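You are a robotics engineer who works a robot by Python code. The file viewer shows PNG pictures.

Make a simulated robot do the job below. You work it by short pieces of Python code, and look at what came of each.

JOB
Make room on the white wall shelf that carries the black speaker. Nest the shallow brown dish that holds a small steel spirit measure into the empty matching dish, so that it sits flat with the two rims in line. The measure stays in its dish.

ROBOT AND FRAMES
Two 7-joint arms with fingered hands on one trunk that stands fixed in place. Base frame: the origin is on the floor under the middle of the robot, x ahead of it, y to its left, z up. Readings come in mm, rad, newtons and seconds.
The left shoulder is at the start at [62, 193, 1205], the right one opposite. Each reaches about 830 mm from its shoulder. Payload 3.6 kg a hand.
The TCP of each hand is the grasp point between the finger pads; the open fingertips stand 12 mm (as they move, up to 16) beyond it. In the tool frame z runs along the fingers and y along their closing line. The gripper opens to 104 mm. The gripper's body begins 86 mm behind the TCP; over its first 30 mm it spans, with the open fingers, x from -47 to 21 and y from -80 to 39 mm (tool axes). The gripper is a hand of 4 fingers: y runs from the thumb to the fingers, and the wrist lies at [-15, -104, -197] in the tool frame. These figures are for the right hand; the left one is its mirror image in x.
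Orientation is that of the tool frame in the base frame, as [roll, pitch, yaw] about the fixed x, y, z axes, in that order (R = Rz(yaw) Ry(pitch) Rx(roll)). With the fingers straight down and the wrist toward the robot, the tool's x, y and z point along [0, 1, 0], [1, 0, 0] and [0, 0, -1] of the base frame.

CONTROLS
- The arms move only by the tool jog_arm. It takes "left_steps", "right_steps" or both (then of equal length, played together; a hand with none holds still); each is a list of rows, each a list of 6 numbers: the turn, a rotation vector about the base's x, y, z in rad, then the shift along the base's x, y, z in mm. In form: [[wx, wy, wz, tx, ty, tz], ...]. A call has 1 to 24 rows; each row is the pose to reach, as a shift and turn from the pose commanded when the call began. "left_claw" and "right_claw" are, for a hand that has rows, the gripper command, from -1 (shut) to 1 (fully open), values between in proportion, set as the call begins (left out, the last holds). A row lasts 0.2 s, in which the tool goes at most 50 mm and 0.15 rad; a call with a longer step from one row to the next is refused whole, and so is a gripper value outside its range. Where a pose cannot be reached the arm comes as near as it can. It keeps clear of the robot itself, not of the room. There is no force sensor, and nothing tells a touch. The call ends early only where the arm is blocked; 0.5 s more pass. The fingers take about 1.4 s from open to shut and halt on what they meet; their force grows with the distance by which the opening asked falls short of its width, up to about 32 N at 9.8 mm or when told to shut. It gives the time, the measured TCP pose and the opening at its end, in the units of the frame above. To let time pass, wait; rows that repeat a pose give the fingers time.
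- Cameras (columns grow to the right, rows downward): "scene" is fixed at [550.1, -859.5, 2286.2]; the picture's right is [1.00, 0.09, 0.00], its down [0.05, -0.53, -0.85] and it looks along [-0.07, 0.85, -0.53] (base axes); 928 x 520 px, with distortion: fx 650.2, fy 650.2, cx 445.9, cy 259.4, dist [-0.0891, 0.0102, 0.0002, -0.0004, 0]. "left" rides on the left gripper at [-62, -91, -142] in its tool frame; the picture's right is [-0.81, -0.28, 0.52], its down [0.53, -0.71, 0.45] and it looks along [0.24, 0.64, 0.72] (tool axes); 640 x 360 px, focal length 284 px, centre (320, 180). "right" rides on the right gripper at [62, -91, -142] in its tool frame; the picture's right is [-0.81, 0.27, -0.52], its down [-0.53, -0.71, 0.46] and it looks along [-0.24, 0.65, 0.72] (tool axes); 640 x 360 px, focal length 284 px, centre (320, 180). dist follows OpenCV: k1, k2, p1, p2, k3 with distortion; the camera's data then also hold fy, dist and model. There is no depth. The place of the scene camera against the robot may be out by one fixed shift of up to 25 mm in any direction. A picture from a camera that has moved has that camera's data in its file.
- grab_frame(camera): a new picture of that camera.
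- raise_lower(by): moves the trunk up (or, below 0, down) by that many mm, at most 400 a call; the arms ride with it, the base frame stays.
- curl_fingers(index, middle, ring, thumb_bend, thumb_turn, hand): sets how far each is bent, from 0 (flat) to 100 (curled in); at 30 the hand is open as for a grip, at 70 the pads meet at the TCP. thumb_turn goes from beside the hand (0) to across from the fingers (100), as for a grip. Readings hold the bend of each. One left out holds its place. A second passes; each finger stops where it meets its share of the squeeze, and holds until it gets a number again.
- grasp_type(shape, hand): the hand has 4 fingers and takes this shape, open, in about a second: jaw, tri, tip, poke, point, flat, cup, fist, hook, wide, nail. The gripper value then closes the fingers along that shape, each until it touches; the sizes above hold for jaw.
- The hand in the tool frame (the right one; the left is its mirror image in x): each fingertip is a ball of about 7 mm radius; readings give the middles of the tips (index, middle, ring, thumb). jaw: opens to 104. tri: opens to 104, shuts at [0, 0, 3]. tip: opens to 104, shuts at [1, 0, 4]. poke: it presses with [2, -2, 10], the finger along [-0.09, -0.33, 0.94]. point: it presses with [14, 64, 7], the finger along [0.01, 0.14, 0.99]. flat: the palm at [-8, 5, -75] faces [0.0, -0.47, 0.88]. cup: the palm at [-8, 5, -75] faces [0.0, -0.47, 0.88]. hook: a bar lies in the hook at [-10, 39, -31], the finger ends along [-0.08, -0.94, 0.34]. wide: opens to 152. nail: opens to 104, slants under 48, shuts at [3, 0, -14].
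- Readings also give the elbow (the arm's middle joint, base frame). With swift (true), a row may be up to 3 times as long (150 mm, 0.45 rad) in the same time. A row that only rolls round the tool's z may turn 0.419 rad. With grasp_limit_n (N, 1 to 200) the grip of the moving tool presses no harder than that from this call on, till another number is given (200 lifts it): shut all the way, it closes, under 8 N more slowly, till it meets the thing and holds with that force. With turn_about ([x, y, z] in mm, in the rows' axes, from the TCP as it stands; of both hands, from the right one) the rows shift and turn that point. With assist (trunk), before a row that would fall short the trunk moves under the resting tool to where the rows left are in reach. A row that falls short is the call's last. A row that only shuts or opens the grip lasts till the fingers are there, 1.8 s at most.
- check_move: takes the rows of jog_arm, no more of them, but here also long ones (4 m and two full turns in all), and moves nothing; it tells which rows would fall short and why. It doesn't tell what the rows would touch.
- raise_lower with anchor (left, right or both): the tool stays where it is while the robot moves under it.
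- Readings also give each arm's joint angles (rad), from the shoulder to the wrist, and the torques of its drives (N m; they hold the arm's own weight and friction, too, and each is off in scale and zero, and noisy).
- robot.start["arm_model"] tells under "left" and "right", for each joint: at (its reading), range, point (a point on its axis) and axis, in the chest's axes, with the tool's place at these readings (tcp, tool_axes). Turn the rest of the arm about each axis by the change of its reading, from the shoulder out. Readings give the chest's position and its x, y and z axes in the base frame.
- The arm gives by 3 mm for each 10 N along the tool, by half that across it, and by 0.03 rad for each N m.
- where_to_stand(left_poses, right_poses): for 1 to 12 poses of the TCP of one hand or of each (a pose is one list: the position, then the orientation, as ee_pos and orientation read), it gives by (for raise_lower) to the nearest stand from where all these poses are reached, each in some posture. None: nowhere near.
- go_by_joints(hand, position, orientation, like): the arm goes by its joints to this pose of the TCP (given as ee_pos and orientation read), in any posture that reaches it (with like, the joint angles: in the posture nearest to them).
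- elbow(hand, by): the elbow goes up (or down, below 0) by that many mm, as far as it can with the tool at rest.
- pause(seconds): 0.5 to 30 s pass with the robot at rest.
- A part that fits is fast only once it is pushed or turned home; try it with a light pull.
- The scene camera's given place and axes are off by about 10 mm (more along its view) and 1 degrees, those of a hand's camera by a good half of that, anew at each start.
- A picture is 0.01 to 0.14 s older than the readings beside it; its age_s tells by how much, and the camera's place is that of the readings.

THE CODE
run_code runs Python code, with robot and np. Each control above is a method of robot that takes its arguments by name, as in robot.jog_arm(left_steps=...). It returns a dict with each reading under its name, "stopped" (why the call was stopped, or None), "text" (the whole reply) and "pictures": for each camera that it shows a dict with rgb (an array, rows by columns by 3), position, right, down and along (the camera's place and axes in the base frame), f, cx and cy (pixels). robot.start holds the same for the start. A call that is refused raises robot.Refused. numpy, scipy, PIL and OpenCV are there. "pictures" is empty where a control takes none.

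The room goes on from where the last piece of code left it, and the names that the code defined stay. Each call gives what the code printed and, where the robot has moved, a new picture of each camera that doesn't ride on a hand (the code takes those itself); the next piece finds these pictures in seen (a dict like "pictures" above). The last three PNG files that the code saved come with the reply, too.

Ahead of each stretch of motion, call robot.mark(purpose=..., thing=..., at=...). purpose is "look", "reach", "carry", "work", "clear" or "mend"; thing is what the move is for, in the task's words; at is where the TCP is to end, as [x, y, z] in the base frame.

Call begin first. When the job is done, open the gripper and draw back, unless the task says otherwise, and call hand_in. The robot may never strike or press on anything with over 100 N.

Request:
begin()

```text
The code runs in /workdir/runs/start0.
t: 0.0
left_ee_pos: [447.1, 191.9, 1475.0]
left_orientation: [3.141, 0.001, 1.572]
left_gripper_width: 104.0
left_shape: jaw
left_bend: [30.0, 30.0, 30.0, 30.0, 97.0]
left_fingertips: [[-6.2, 58.0, 2.6], [10.5, 59.2, 3.8], [28.1, 59.7, 0.2], [-0.8, -58.8, 2.3]]
left_joint angles: [2.915, 0.531, -1.328, 1.073, 1.6, -2.011, 0.581]
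left_joint torques: [11.49, -2.48, 3.04, -1.23, -0.22, 0.72, 0.04]
left_elbow: [230.6, 326.3, 1433.1]
right_ee_pos: [361.8, -192.4, 1475.2]
right_orientation: [-3.141, 0.0, 1.569]
right_gripper_width: 103.9
right_shape: jaw
right_bend: [30.0, 30.0, 30.0, 30.0, 97.0]
right_fingertips: [[6.0, 57.7, 2.6], [-11.3, 59.3, 4.2], [-28.8, 58.2, 0.5], [-0.4, -59.2, 1.8]]
right_joint angles: [0.286, 2.515, 1.145, 1.339, 2.149, -1.782, 0.639]
right_joint torques: [7.21, 4.55, 4.62, -2.95, -0.33, 0.66, 0.04]
right_elbow: [109.8, -353.3, 1465.7]
trunk travel left (down, up): [-436.0, 100.0]
chest position: [43.5, -0.3, 1212.2]
chest axes: [[0.9074, 0.0, -0.4204], [0.0, 1.0, 0.0], [0.4204, 0.0, 0.9074]]
at 0 s; pictures: scene
```

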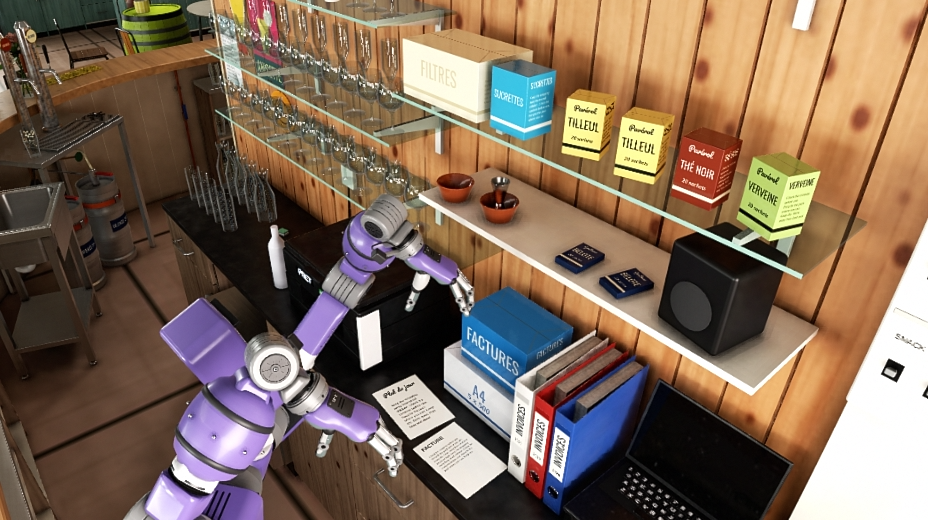

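```python
from PIL import Image
import json
print(robot.start.keys())
for k,v in robot.start.items():
    if k not in('pictures','text'): print(k, v)
P={}
for c in ['scene','left','right']:
    r=robot.grab_frame(camera=c)
    p=r['pictures'][c]; P[c]=p
    print(c,{k:v for k,v in p.items() if k!='rgb'})
im=Image.fromarray(P['scene']['rgb'])
im.crop((400,140,560,260)).resize((1280,960),Image.LANCZOS).save('a.png')
Image.fromarray(P['left']['rgb']).resize((1280,720),Image.LANCZOS).save('l.png')
Image.fromarray(P['right']['rgb']).resize((1280,720),Image.LANCZOS).save('r.png')
```

```text
dict_keys(['stopped', 'text', 't', 'left_ee_pos', 'left_orientation', 'left_gripper_width', 'left_shape', 'left_bend', 'left_fingertips', 'left_joint angles', 'left_joint torques', 'left_elbow', 'right_ee_pos', 'right_orientation', 'right_gripper_width', 'right_shape', 'right_bend', 'right_fingertips', 'right_joint angles', 'right_joint torques', 'right_elbow', 'trunk travel left (down, up)', 'chest position', 'chest axes', 'pictures', 'arm_model'])
stopped None
t 0.0
left_ee_pos [447.1, 191.9, 1475.0]
left_orientation [3.141, 0.001, 1.572]
left_gripper_width 104.0
left_shape jaw
left_bend [30.0, 30.0, 30.0, 30.0, 97.0]
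left_fingertips [[-6.2, 58.0, 2.6], [10.5, 59.2, 3.8], [28.1, 59.7, 0.2], [-0.8, -58.8, 2.3]]
left_joint angles [2.915, 0.531, -1.328, 1.073, 1.6, -2.011, 0.581]
left_joint torques [11.49, -2.48, 3.04, -1.23, -0.22, 0.72, 0.04]
left_elbow [230.6, 326.3, 1433.1]
right_ee_pos [361.8, -192.4, 1475.2]
right_orientation [-3.141, 0.0, 1.569]
right_gripper_width 103.9
right_shape jaw
right_bend [30.0, 30.0, 30.0, 30.0, 97.0]
right_fingertips [[6.0, 57.7, 2.6], [-11.3, 59.3, 4.2], [-28.8, 58.2, 0.5], [-0.4, -59.2, 1.8]]
right_joint angles [0.286, 2.515, 1.145, 1.339, 2.149, -1.782, 0.639]
right_joint torques [7.21, 4.55, 4.62, -2.95, -0.33, 0.66, 0.04]
right_elbow [109.8, -353.3, 1465.7]
trunk travel left (down, up) [-436.0, 100.0]
chest position [43.5, -0.3, 1212.2]
chest axes [[0.9074, 0.0, -0.4204], [0.0, 1.0, 0.0], [0.4204, 0.0, 0.9074]]
arm_model {'left': {'at': [2.9154, 0.53058, -1.32767, 1.0739, 1.60117, -2.0101, 0.58067], 'range': [[-1.15192, 2.96706], [-0.40143, 2.56563], [-2.56563, 2.56563], [0.03491, 2.51327], [-2.86234, 2.86234], [-2.00713, 2.00713], [-3.00197, 3.00197]], 'point': [[20.0, 124.6, 0.0], [20.0, 192.6, 0.0], [38.1, 240.0, 78.7], [76.7, 326.1, 277.8], [81.8, 305.1, 372.0], [78.4, 208.2, 542.2], [126.9, 208.2, 516.2]], 'axis': [[0.0, -1.0, 0.0], [-0.9745, 0.0, 0.2242], [-0.1934, -0.506, -0.8406], [0.9732, -0.2077, -0.0989], [0.0173, 0.4948, -0.8689], [-0.2588, -0.8372, -0.4819], [-0.8815, 0.0007, 0.4722]], 'slides': [False, False, False, False, False, False, False], 'tcp': [256.0, 193.0, 407.0], 'tool_axes': [[-0.0004, 1.0, -0.0021], [0.9076, 0.0012, 0.4198], [0.4198, -0.0017, -0.9076]]}, 'right': {'at': [0.28693, 2.51537, 1.14511, 1.33832, 2.1492, -1.78128, 0.63914], 'range': [[-1.15192, 2.96706], [-0.40143, 2.56563], [-2.56563, 2.56563], [0.03491, 2.51327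], [-2.86234, 2.86234], [-2.00713, 2.00713], [-3.00197, 3.00197]], 'point': [[20.0, -124.6, 0.0], [20.0, -192.6, 0.0], [-1.5, -247.5, 72.7], [-44.4, -354.0, 260.8], [-35.5, -321.8, 351.5], [0.9, -207.6, 506.4], [49.4, -207.6, 480.5]], 'axis': [[0.0, -1.0, 0.0], [-0.9591, 0.0, -0.283], [-0.2293, -0.5861, 0.7771], [-0.942, 0.3346, -0.0256], [0.1856, 0.583, 0.791], [0.2808, -0.8028, 0.5259], [0.882, -0.0001, -0.4712]], 'slides': [False, False, False, False, False, False, False], 'tcp': [178.7, -192.6, 371.4], 'tool_axes': [[0.0003, 1.0, 0.0003], [0.9071, -0.0003, 0.4209], [0.4209, 0.0001, -0.9071]]}}
scene {'position': array([ 550.1, -859.5, 2286.2]), 'right': array([0.9963, 0.0855, 0.    ]), 'down': array([ 0.0452, -0.5263, -0.8491]), 'along': array([-0.0726,  0.846 , -0.5283]), 'f': 650.2, 'cx': 445.9, 'cy': 259.4, 'fy': 650.2, 'dist': array([-0.0891,  0.0102,  0.0002, -0.0004,  0.    ]), 'model': 'radial', 'age_s': 0.069}
left {'position': array([ 356.7,  131.7, 1617.9]), 'right': array([-0.2734, -0.8121, -0.5154]), 'down': array([-0.7138,  0.5305, -0.4571]), 'along': array([ 0.6447,  0.243 , -0.7248]), 'f': 283.6, 'cx': 320.0, 'cy': 180.0, 'age_s': 0.091}
right {'position': array([ 272.1, -129.8, 1617.5]), 'right': array([ 0.2743, -0.8109,  0.517 ]), 'down': array([-0.7128, -0.5323, -0.4567]), 'along': array([ 0.6455, -0.2433, -0.724 ]), 'f': 283.6, 'cx': 320.0, 'cy': 180.0, 'age_s': 0.069}
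at 0 s; pictures: a.png, l.png, r.png
```

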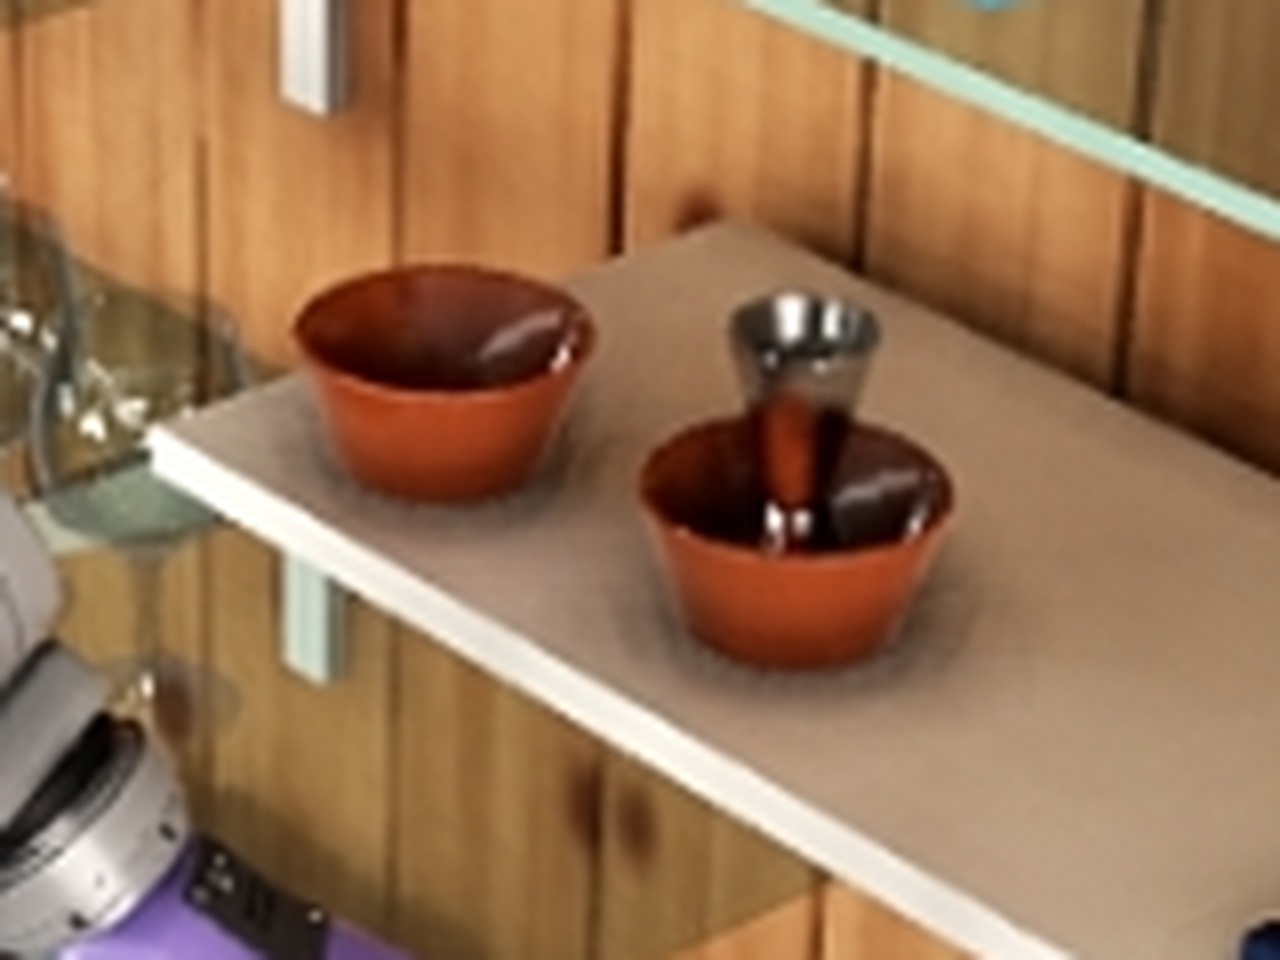

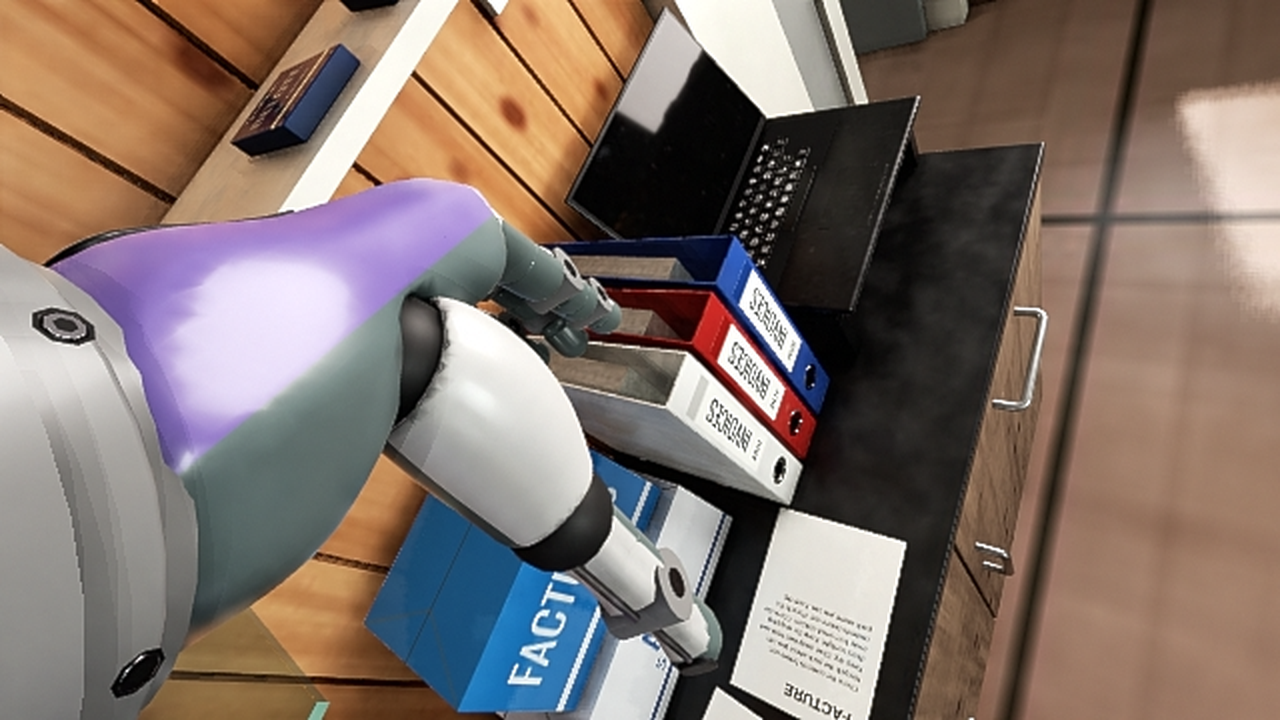

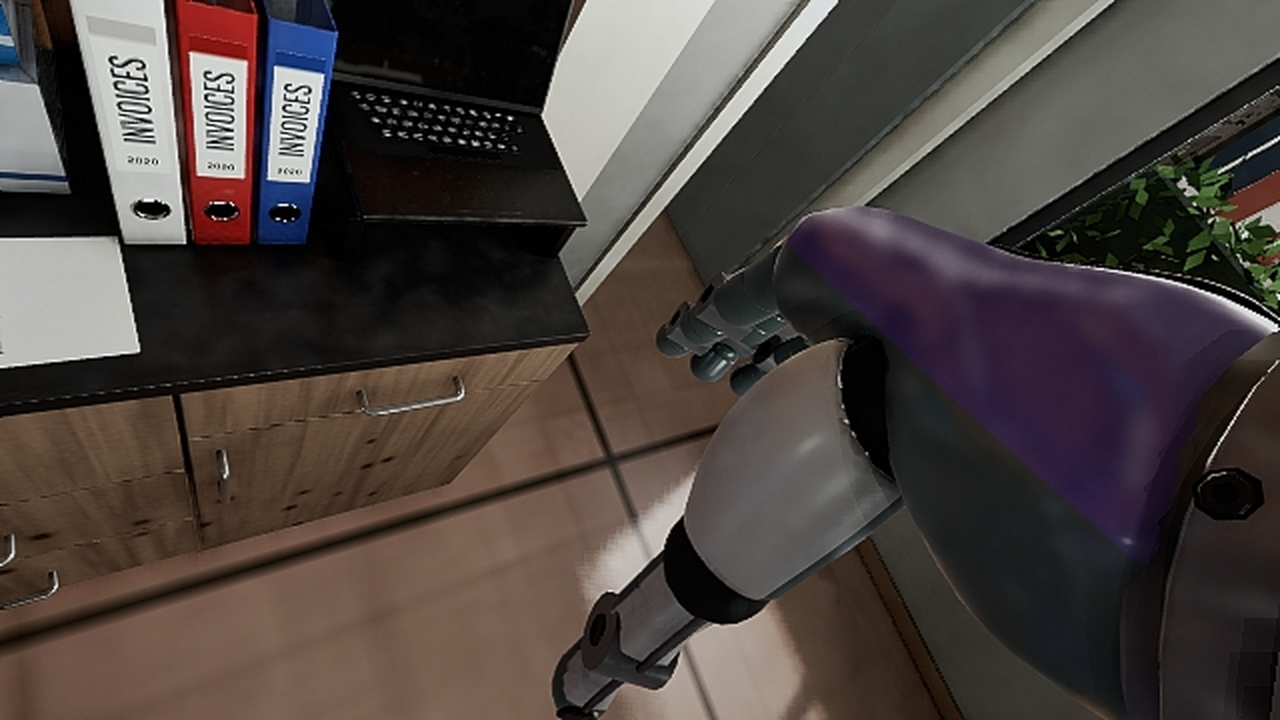

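```python
import cv2
from scipy.spatial.transform import Rotation as Rot
from PIL import ImageDraw
def ray(p,u,v):
    x=(u-p['cx'])/p['f']; y=(v-p['cy'])/p.get('fy',p['f'])
    if 'dist' in p:
        K=np.array([[p['f'],0,p['cx']],[0,p['fy'],p['cy']],[0,0,1]])
        x,y=cv2.undistortPoints(np.array([[[u,v]]],float),K,np.array(p['dist']))[0,0]
    d=x*np.array(p['right'])+y*np.array(p['down'])+np.array(p['along'])
    return np.array(p['position'],float),d/np.linalg.norm(d)
def proj(p,X):
    X=np.atleast_2d(X)-p['position']
    z=X@p['along']; x=X@p['right']/z; y=X@p['down']/z
    if 'dist' in p:
        k1,k2,p1,p2,k3=p['dist']; r2=x*x+y*y; s=1+k1*r2+k2*r2*r2
        x,y=x*s+2*p1*x*y+p2*(r2+2*x*x), y*s+p1*(r2+2*y*y)+2*p2*x*y
    return np.c_[p['cx']+p['f']*x,p['cy']+p['f']*y]
def onz(p,u,v,z):
    o,d=ray(p,u,v); return o+d*(z-o[2])/d[2]
def tri(*obs):
    A=np.zeros((3,3));b=np.zeros(3);R=[ray(*o) for o in obs]
    for o,d in R:
        M=np.eye(3)-np.outer(d,d);A+=M;b+=M@o
    X=np.linalg.solve(A,b)
    return X,[np.linalg.norm(np.cross(X-o,d)) for o,d in R]
def zoom(p,box,s,name,pts=None,grid=10):
    rgb=p['rgb'] if isinstance(p,dict) else p
    im=Image.fromarray(rgb).crop(box).resize(((box[2]-box[0])*s,(box[3]-box[1])*s),Image.BICUBIC)
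    d=ImageDraw.Draw(im)
    if grid:
        for u in range((box[0]//grid+1)*grid,box[2],grid):
            x=(u-box[0]+.5)*s; d.line([x,0,x,8],fill=(0,255,0)); d.text((x+2,8),str(u),fill=(0,255,0))
        for v in range((box[1]//grid+1)*grid,box[3],grid):
            y=(v-box[1]+.5)*s; d.line([0,y,8,y],fill=(0,255,0)); d.text((10,y-4),str(v),fill=(0,255,0))
    if pts is not None:
        for u,v in pts:
            x=(u-box[0]+.5)*s;y=(v-box[1]+.5)*s; d.ellipse([x-1.5,y-1.5,x+1.5,y+1.5],fill=(0,255,255))
    im.save(name)
zoom(P['scene'],(540,220,680,320),9,'a.png')
zoom(P['left'],(90,0,260,120),8,'l.png')
zoom(P['scene'],(280,170,540,500),4,'r.png',grid=20)
```

```text
at 0 s; pictures: a.png, l.png, r.png
```

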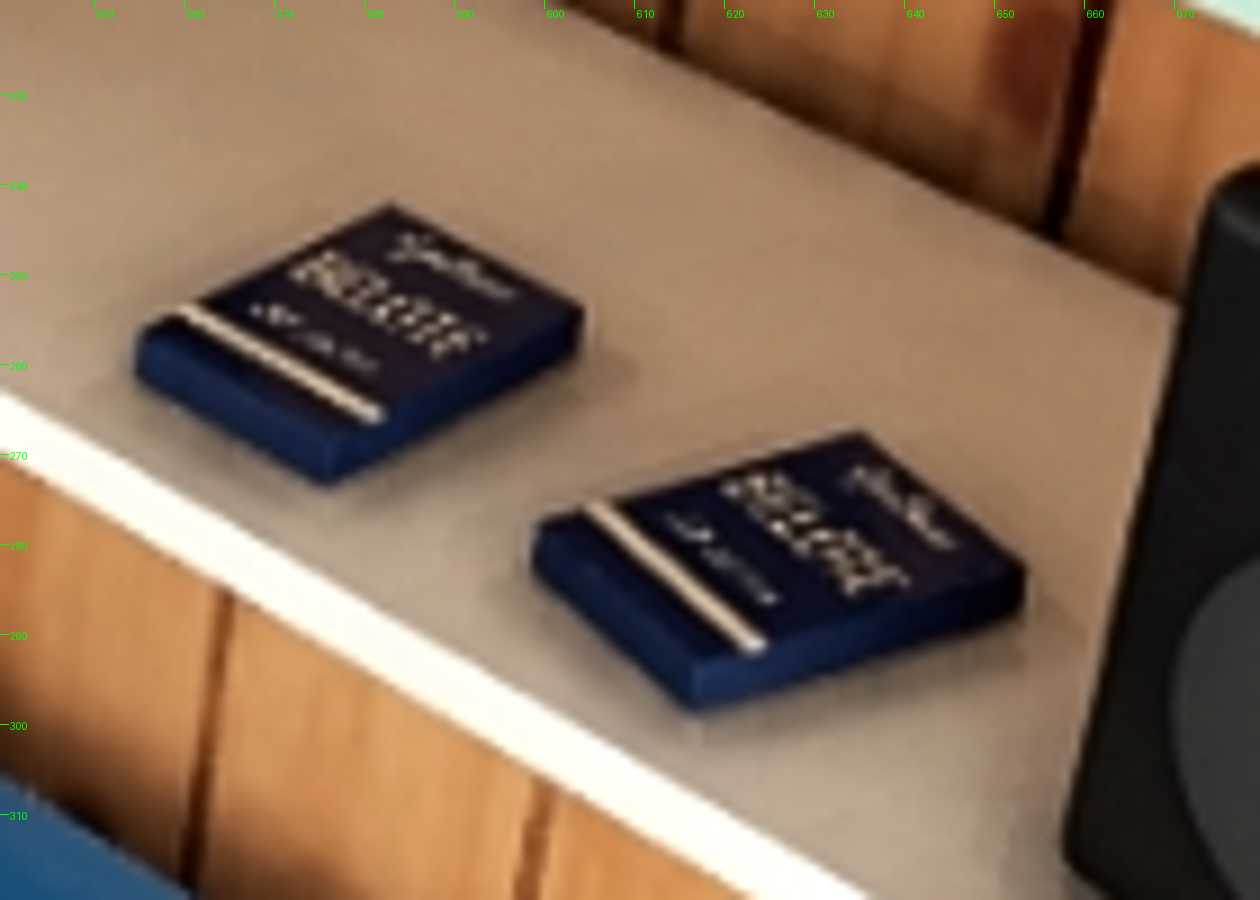

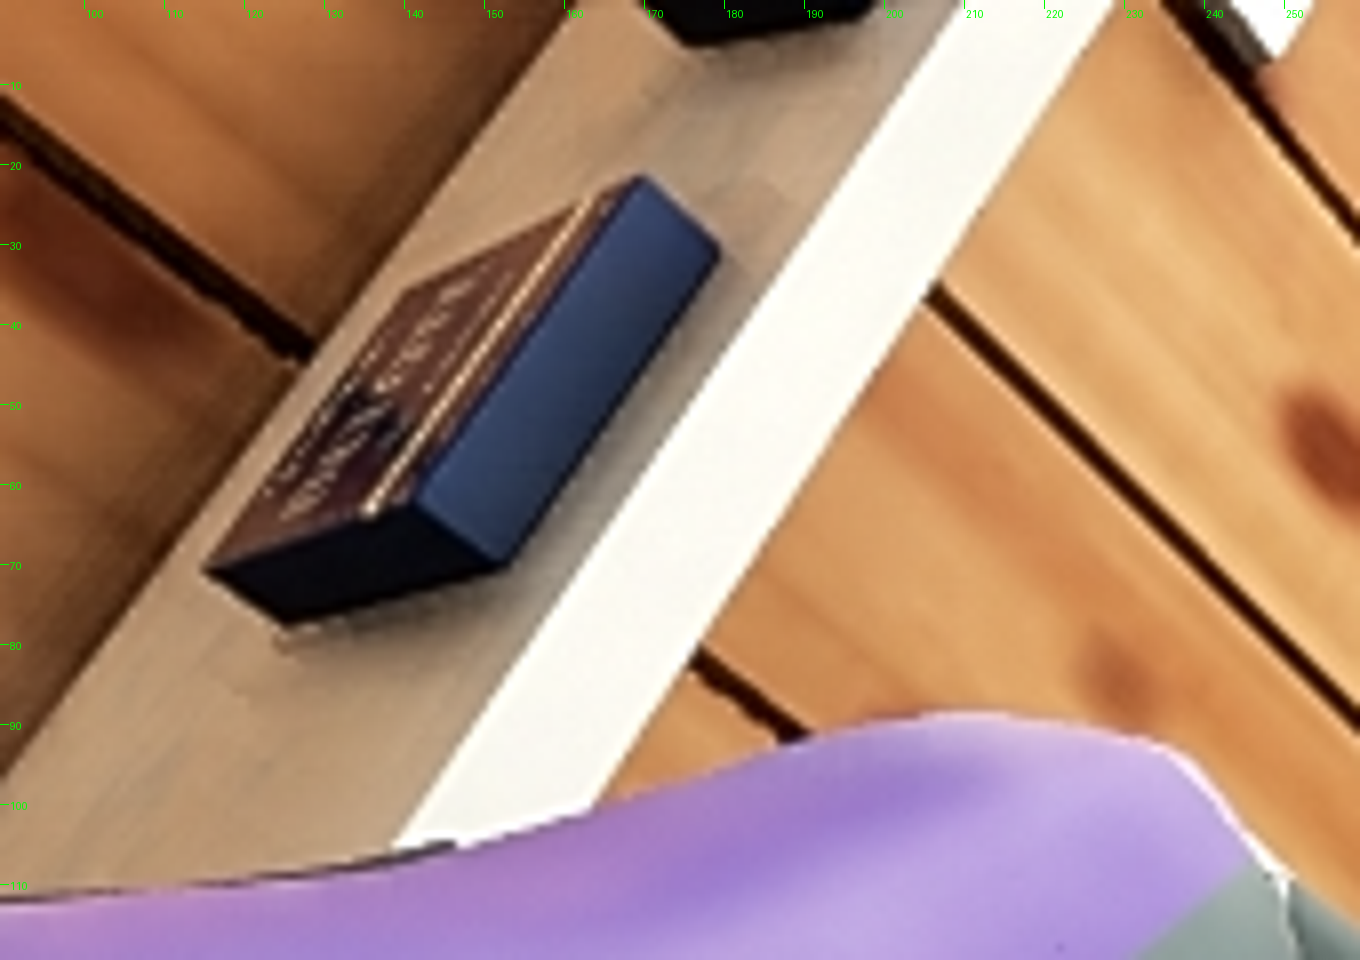

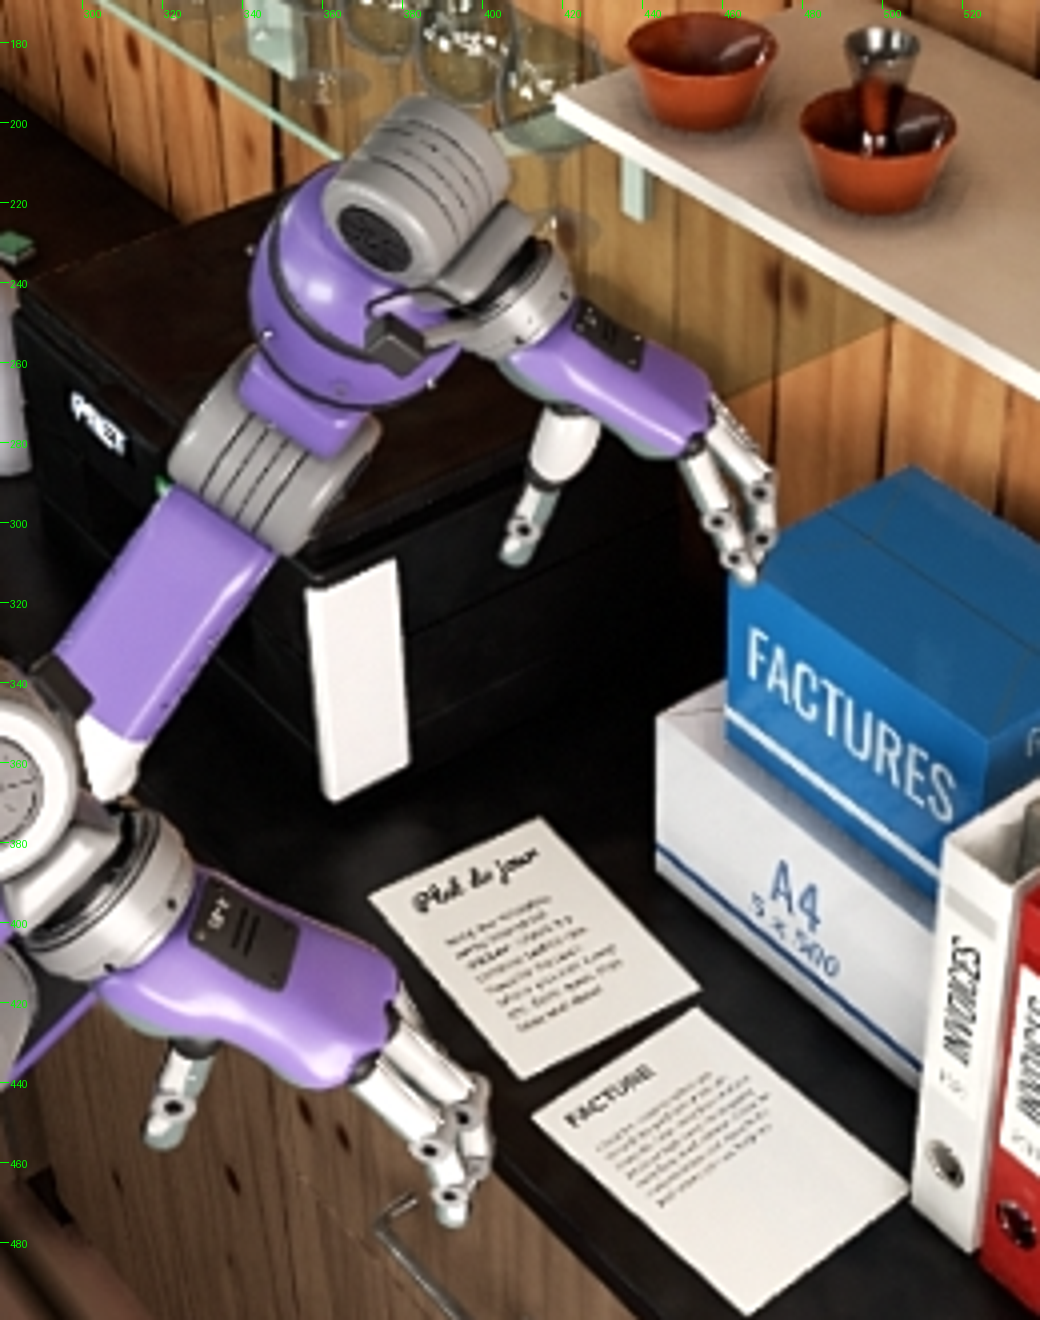

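```python
S=P['scene'];L=P['left'];Rr=P['right']
pairs=[((554.8,257),(141,62)),((575.8,268.5),(169.7,21)),((583,242),(115,70.7)),((604.2,253.5),(139.5,35.7)),((554.5,261.3),(152.5,70)),((575.8,273.5),(179.5,31))]
for a,b in pairs: print(tri((S,*a),(L,*b)))
def Rm(o): return Rot.from_euler('xyz',o).as_matrix()
st=robot.start
pts=[]
for h in['left','right']:
    T=np.array(st[h+'_ee_pos'])+np.array(st[h+'_fingertips'])@Rm(st[h+'_orientation']).T
    print(h,T,proj(S,T)); pts+=list(proj(S,T))
    print(proj(P[h],T))
zoom(S,(300,260,500,500),5,'a.png',pts=pts)
zoom(S,(405,160,535,235),10,'l.png',grid=5)
```

```text
(array([ 678.55362564,  293.74431763, 1568.41833999]), [np.float64(13.251943959881824), np.float64(13.251943959882196)])
(array([ 717.6536816 ,  252.65926397, 1569.20109015]), [np.float64(12.619873630184456), np.float64(12.619873630184863)])
(array([ 743.55777775,  357.10316886, 1569.1129044 ]), [np.float64(14.806834191645244), np.float64(14.806834191645207)])
(array([ 783.15764417,  315.80088034, 1569.41069338]), [np.float64(12.93106930273837), np.float64(12.931069302738205)])
(array([ 678.48531704,  293.12476145, 1557.34106478]), [np.float64(14.030069122794597), np.float64(14.030069122794515)])
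(array([ 718.70849004,  253.44808597, 1556.66983317]), [np.float64(12.651493636544286), np.float64(12.651493636544936)])
left [[ 505.10895455  185.76725684 1472.44057564]
 [ 506.28956477  202.46748237 1471.22458764]
 [ 506.7662418   220.07166038 1474.80728154]
 [ 388.30238177  191.02689182 1472.66595354]] [[467.8574768  327.83138152]
 [468.88795996 323.32816177]
 [469.62670092 316.78779426]
 [411.04495523 323.15246718]]
[[307.40724443 165.75407962]
 [290.63835659 177.17679258]
 [270.10674417 186.60847298]
 [356.51743065 332.47843479]]
right [[ 419.50913383 -186.50365489 1472.56580435]
 [ 421.07710629 -203.8064994  1470.96485638]
 [ 419.94786537 -221.30449915 1474.66550765]
 [ 302.5983206  -192.69365497 1473.43508541]] [[399.54874709 470.54881426]
 [398.99414426 480.12368518]
 [396.50699832 487.66739457]
 [325.46496731 467.72579796]]
[[335.22790499 168.4661344 ]
 [352.34039063 180.16143189]
 [372.47202528 190.97198888]
 [289.2248021  337.85945868]]
at 0 s; pictures: a.png, l.png
```

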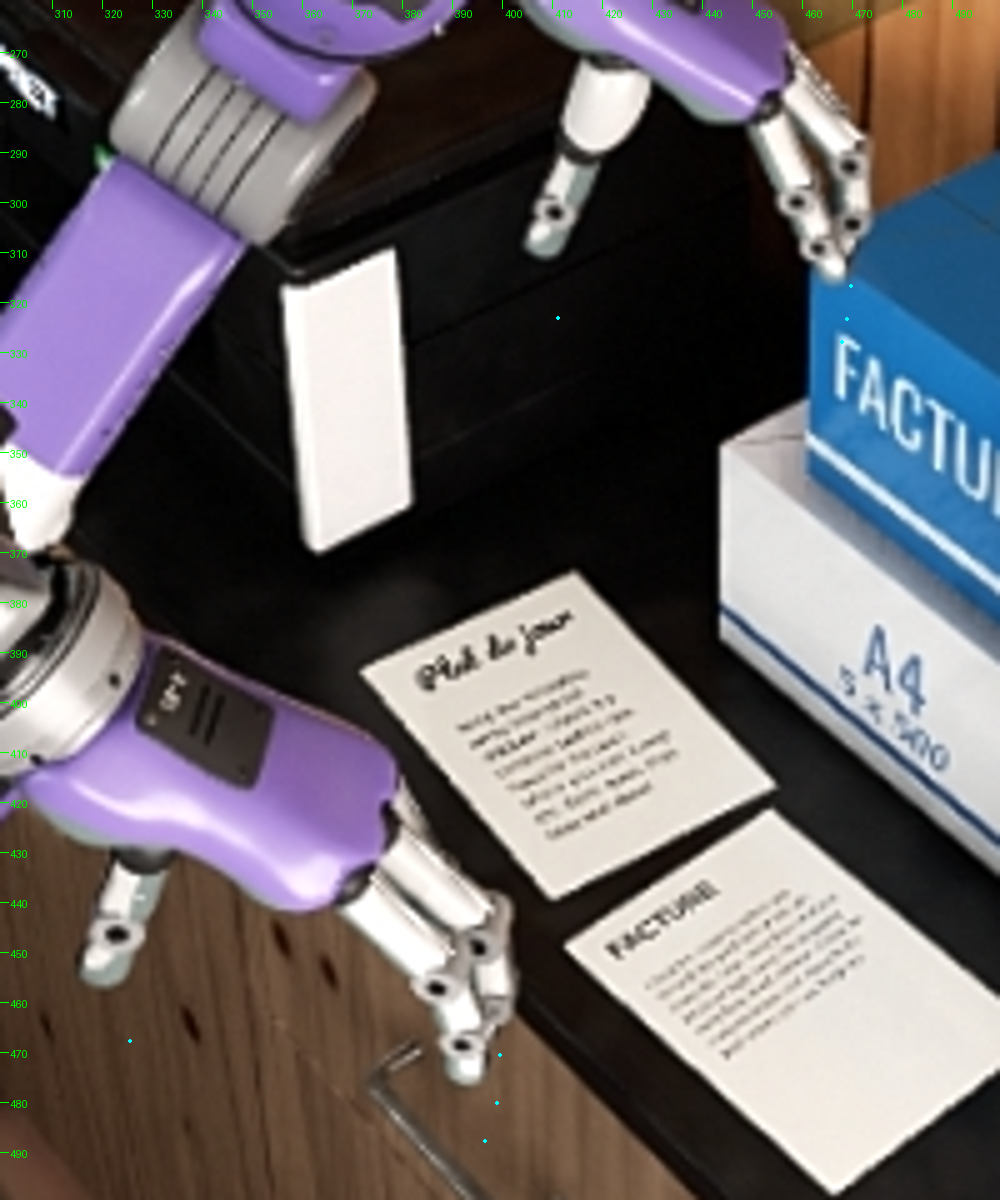

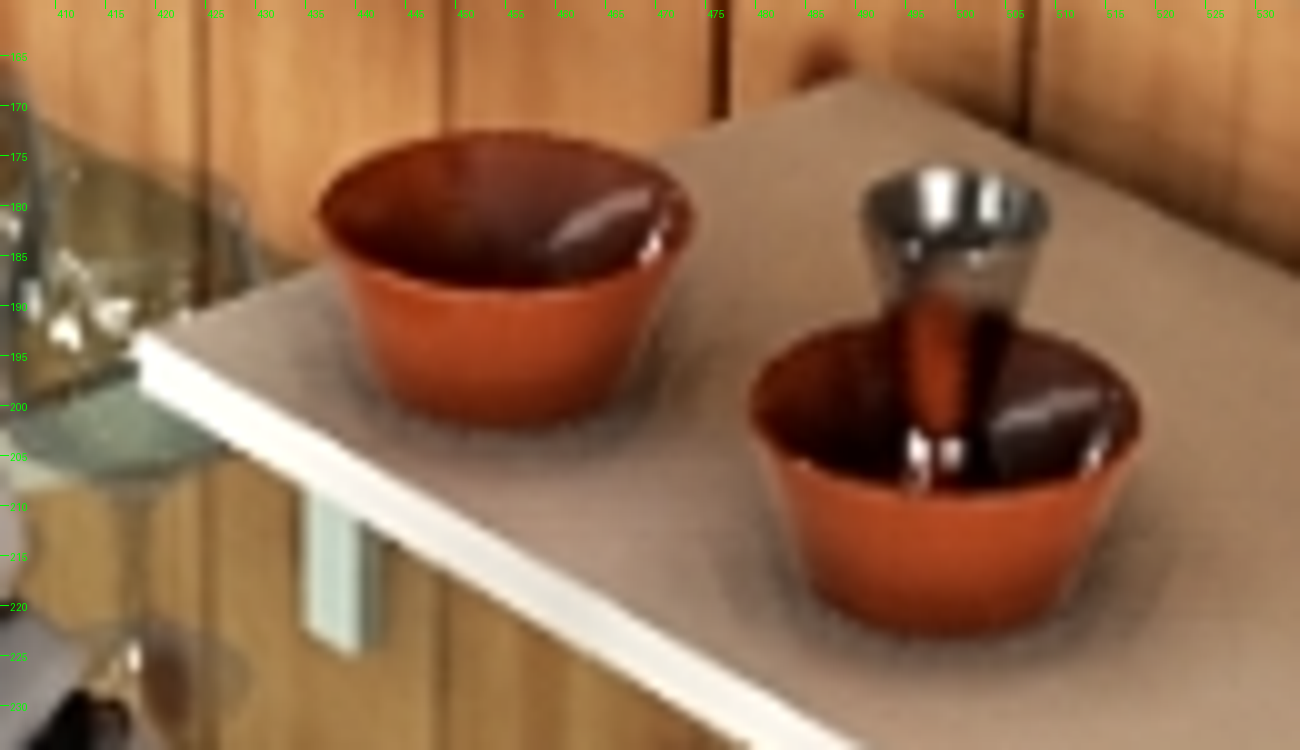

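```python
zoom(S,(400,360,600,520),6,'a.png')
zoom(L,(240,90,480,360),5,'l.png')
zoom(Rr,(40,20,300,220),5,'r.png')
```

```text
at 0 s; pictures: a.png, l.png, r.png
```

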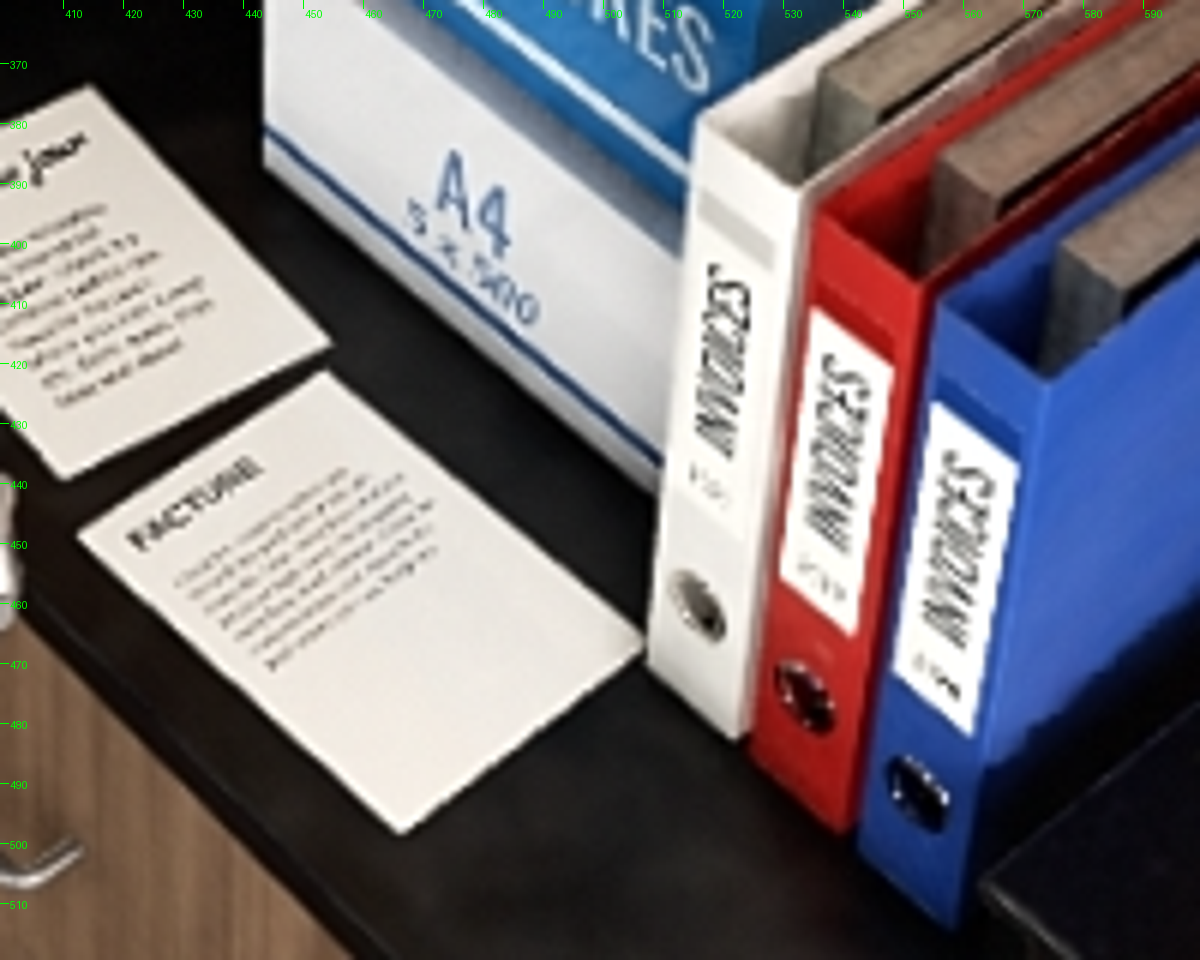

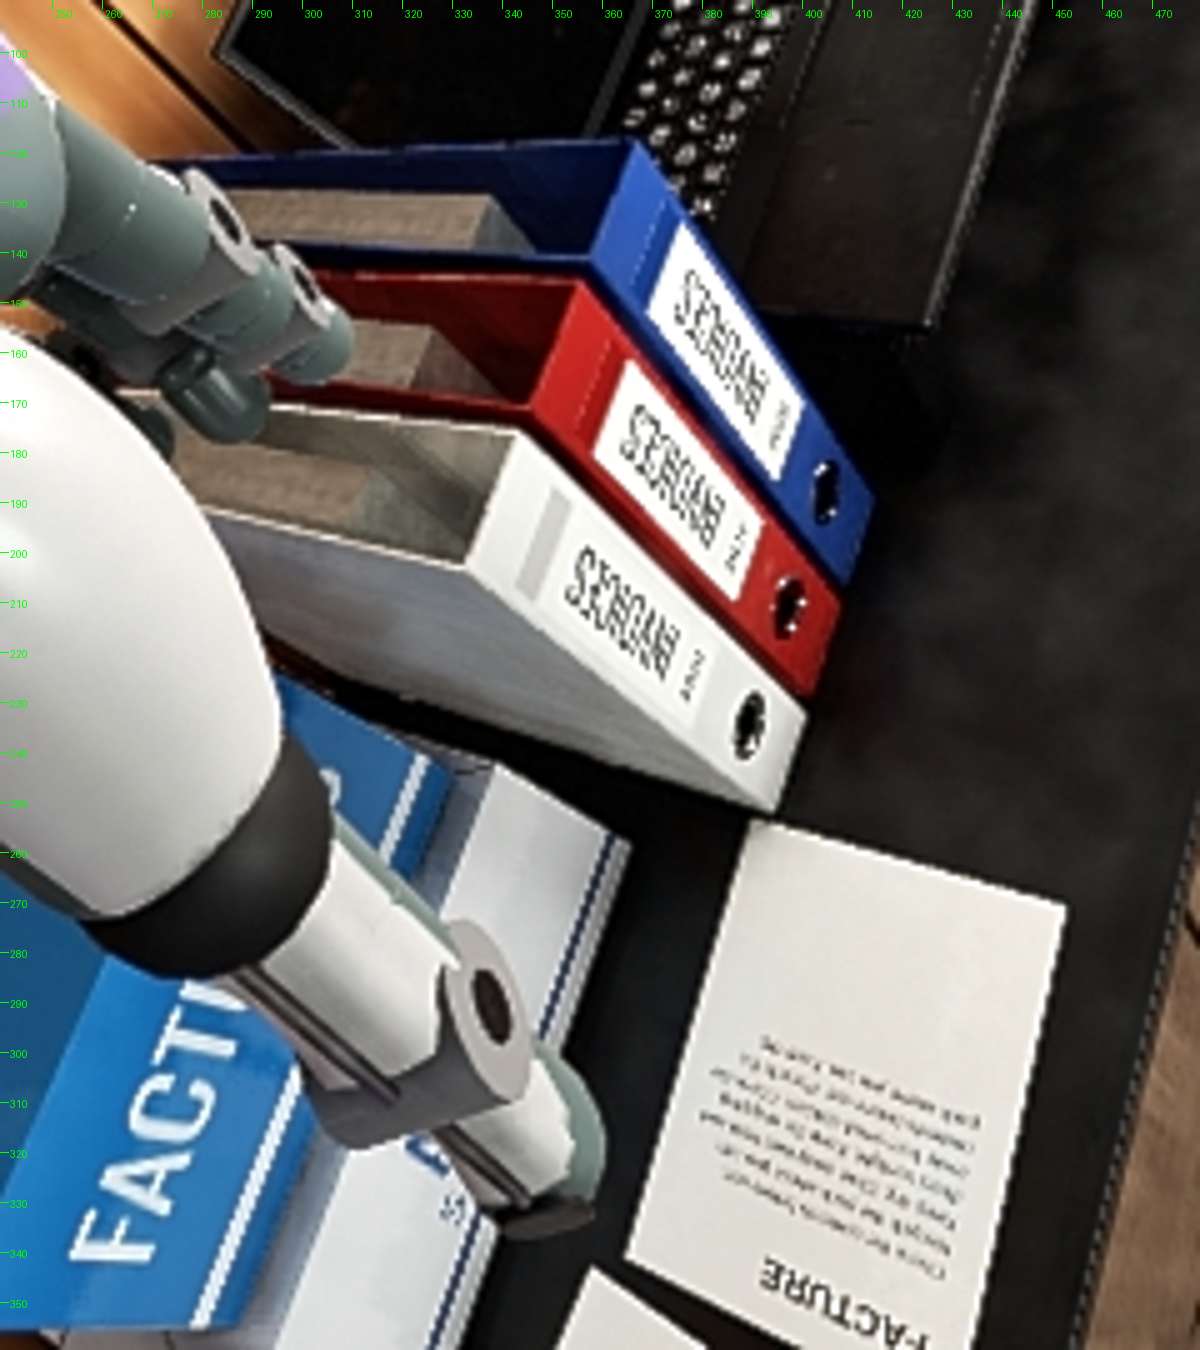

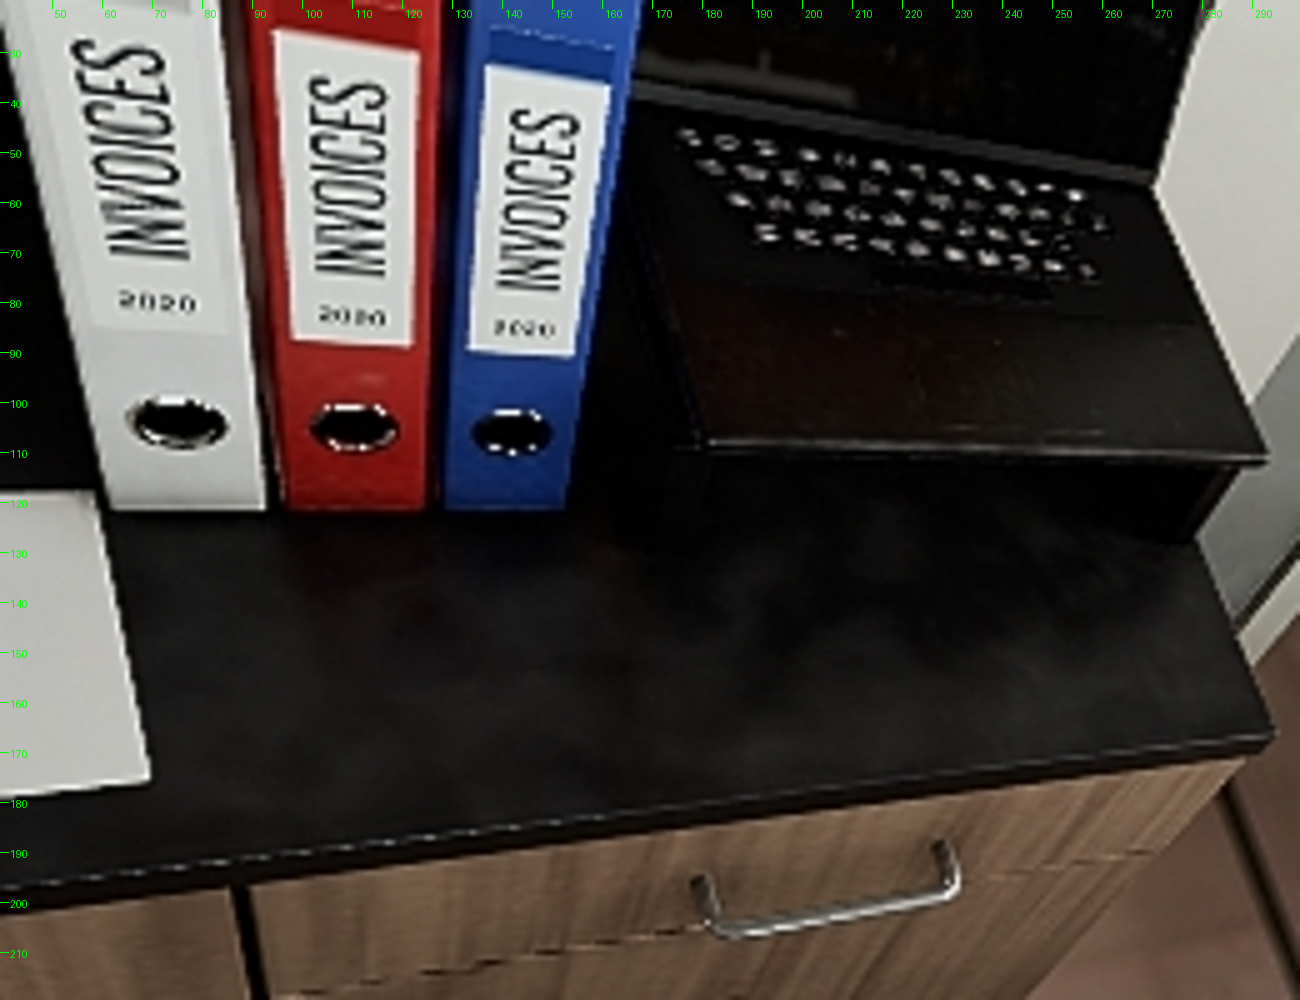

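```python
zoom(S,(330,0,600,260),5,'a.png')
zoom(S,(700,170,900,410),5,'l.png')
zoom(Rr,(260,140,420,360),5,'r.png')
```

```text
at 0 s; pictures: a.png, l.png, r.png
```

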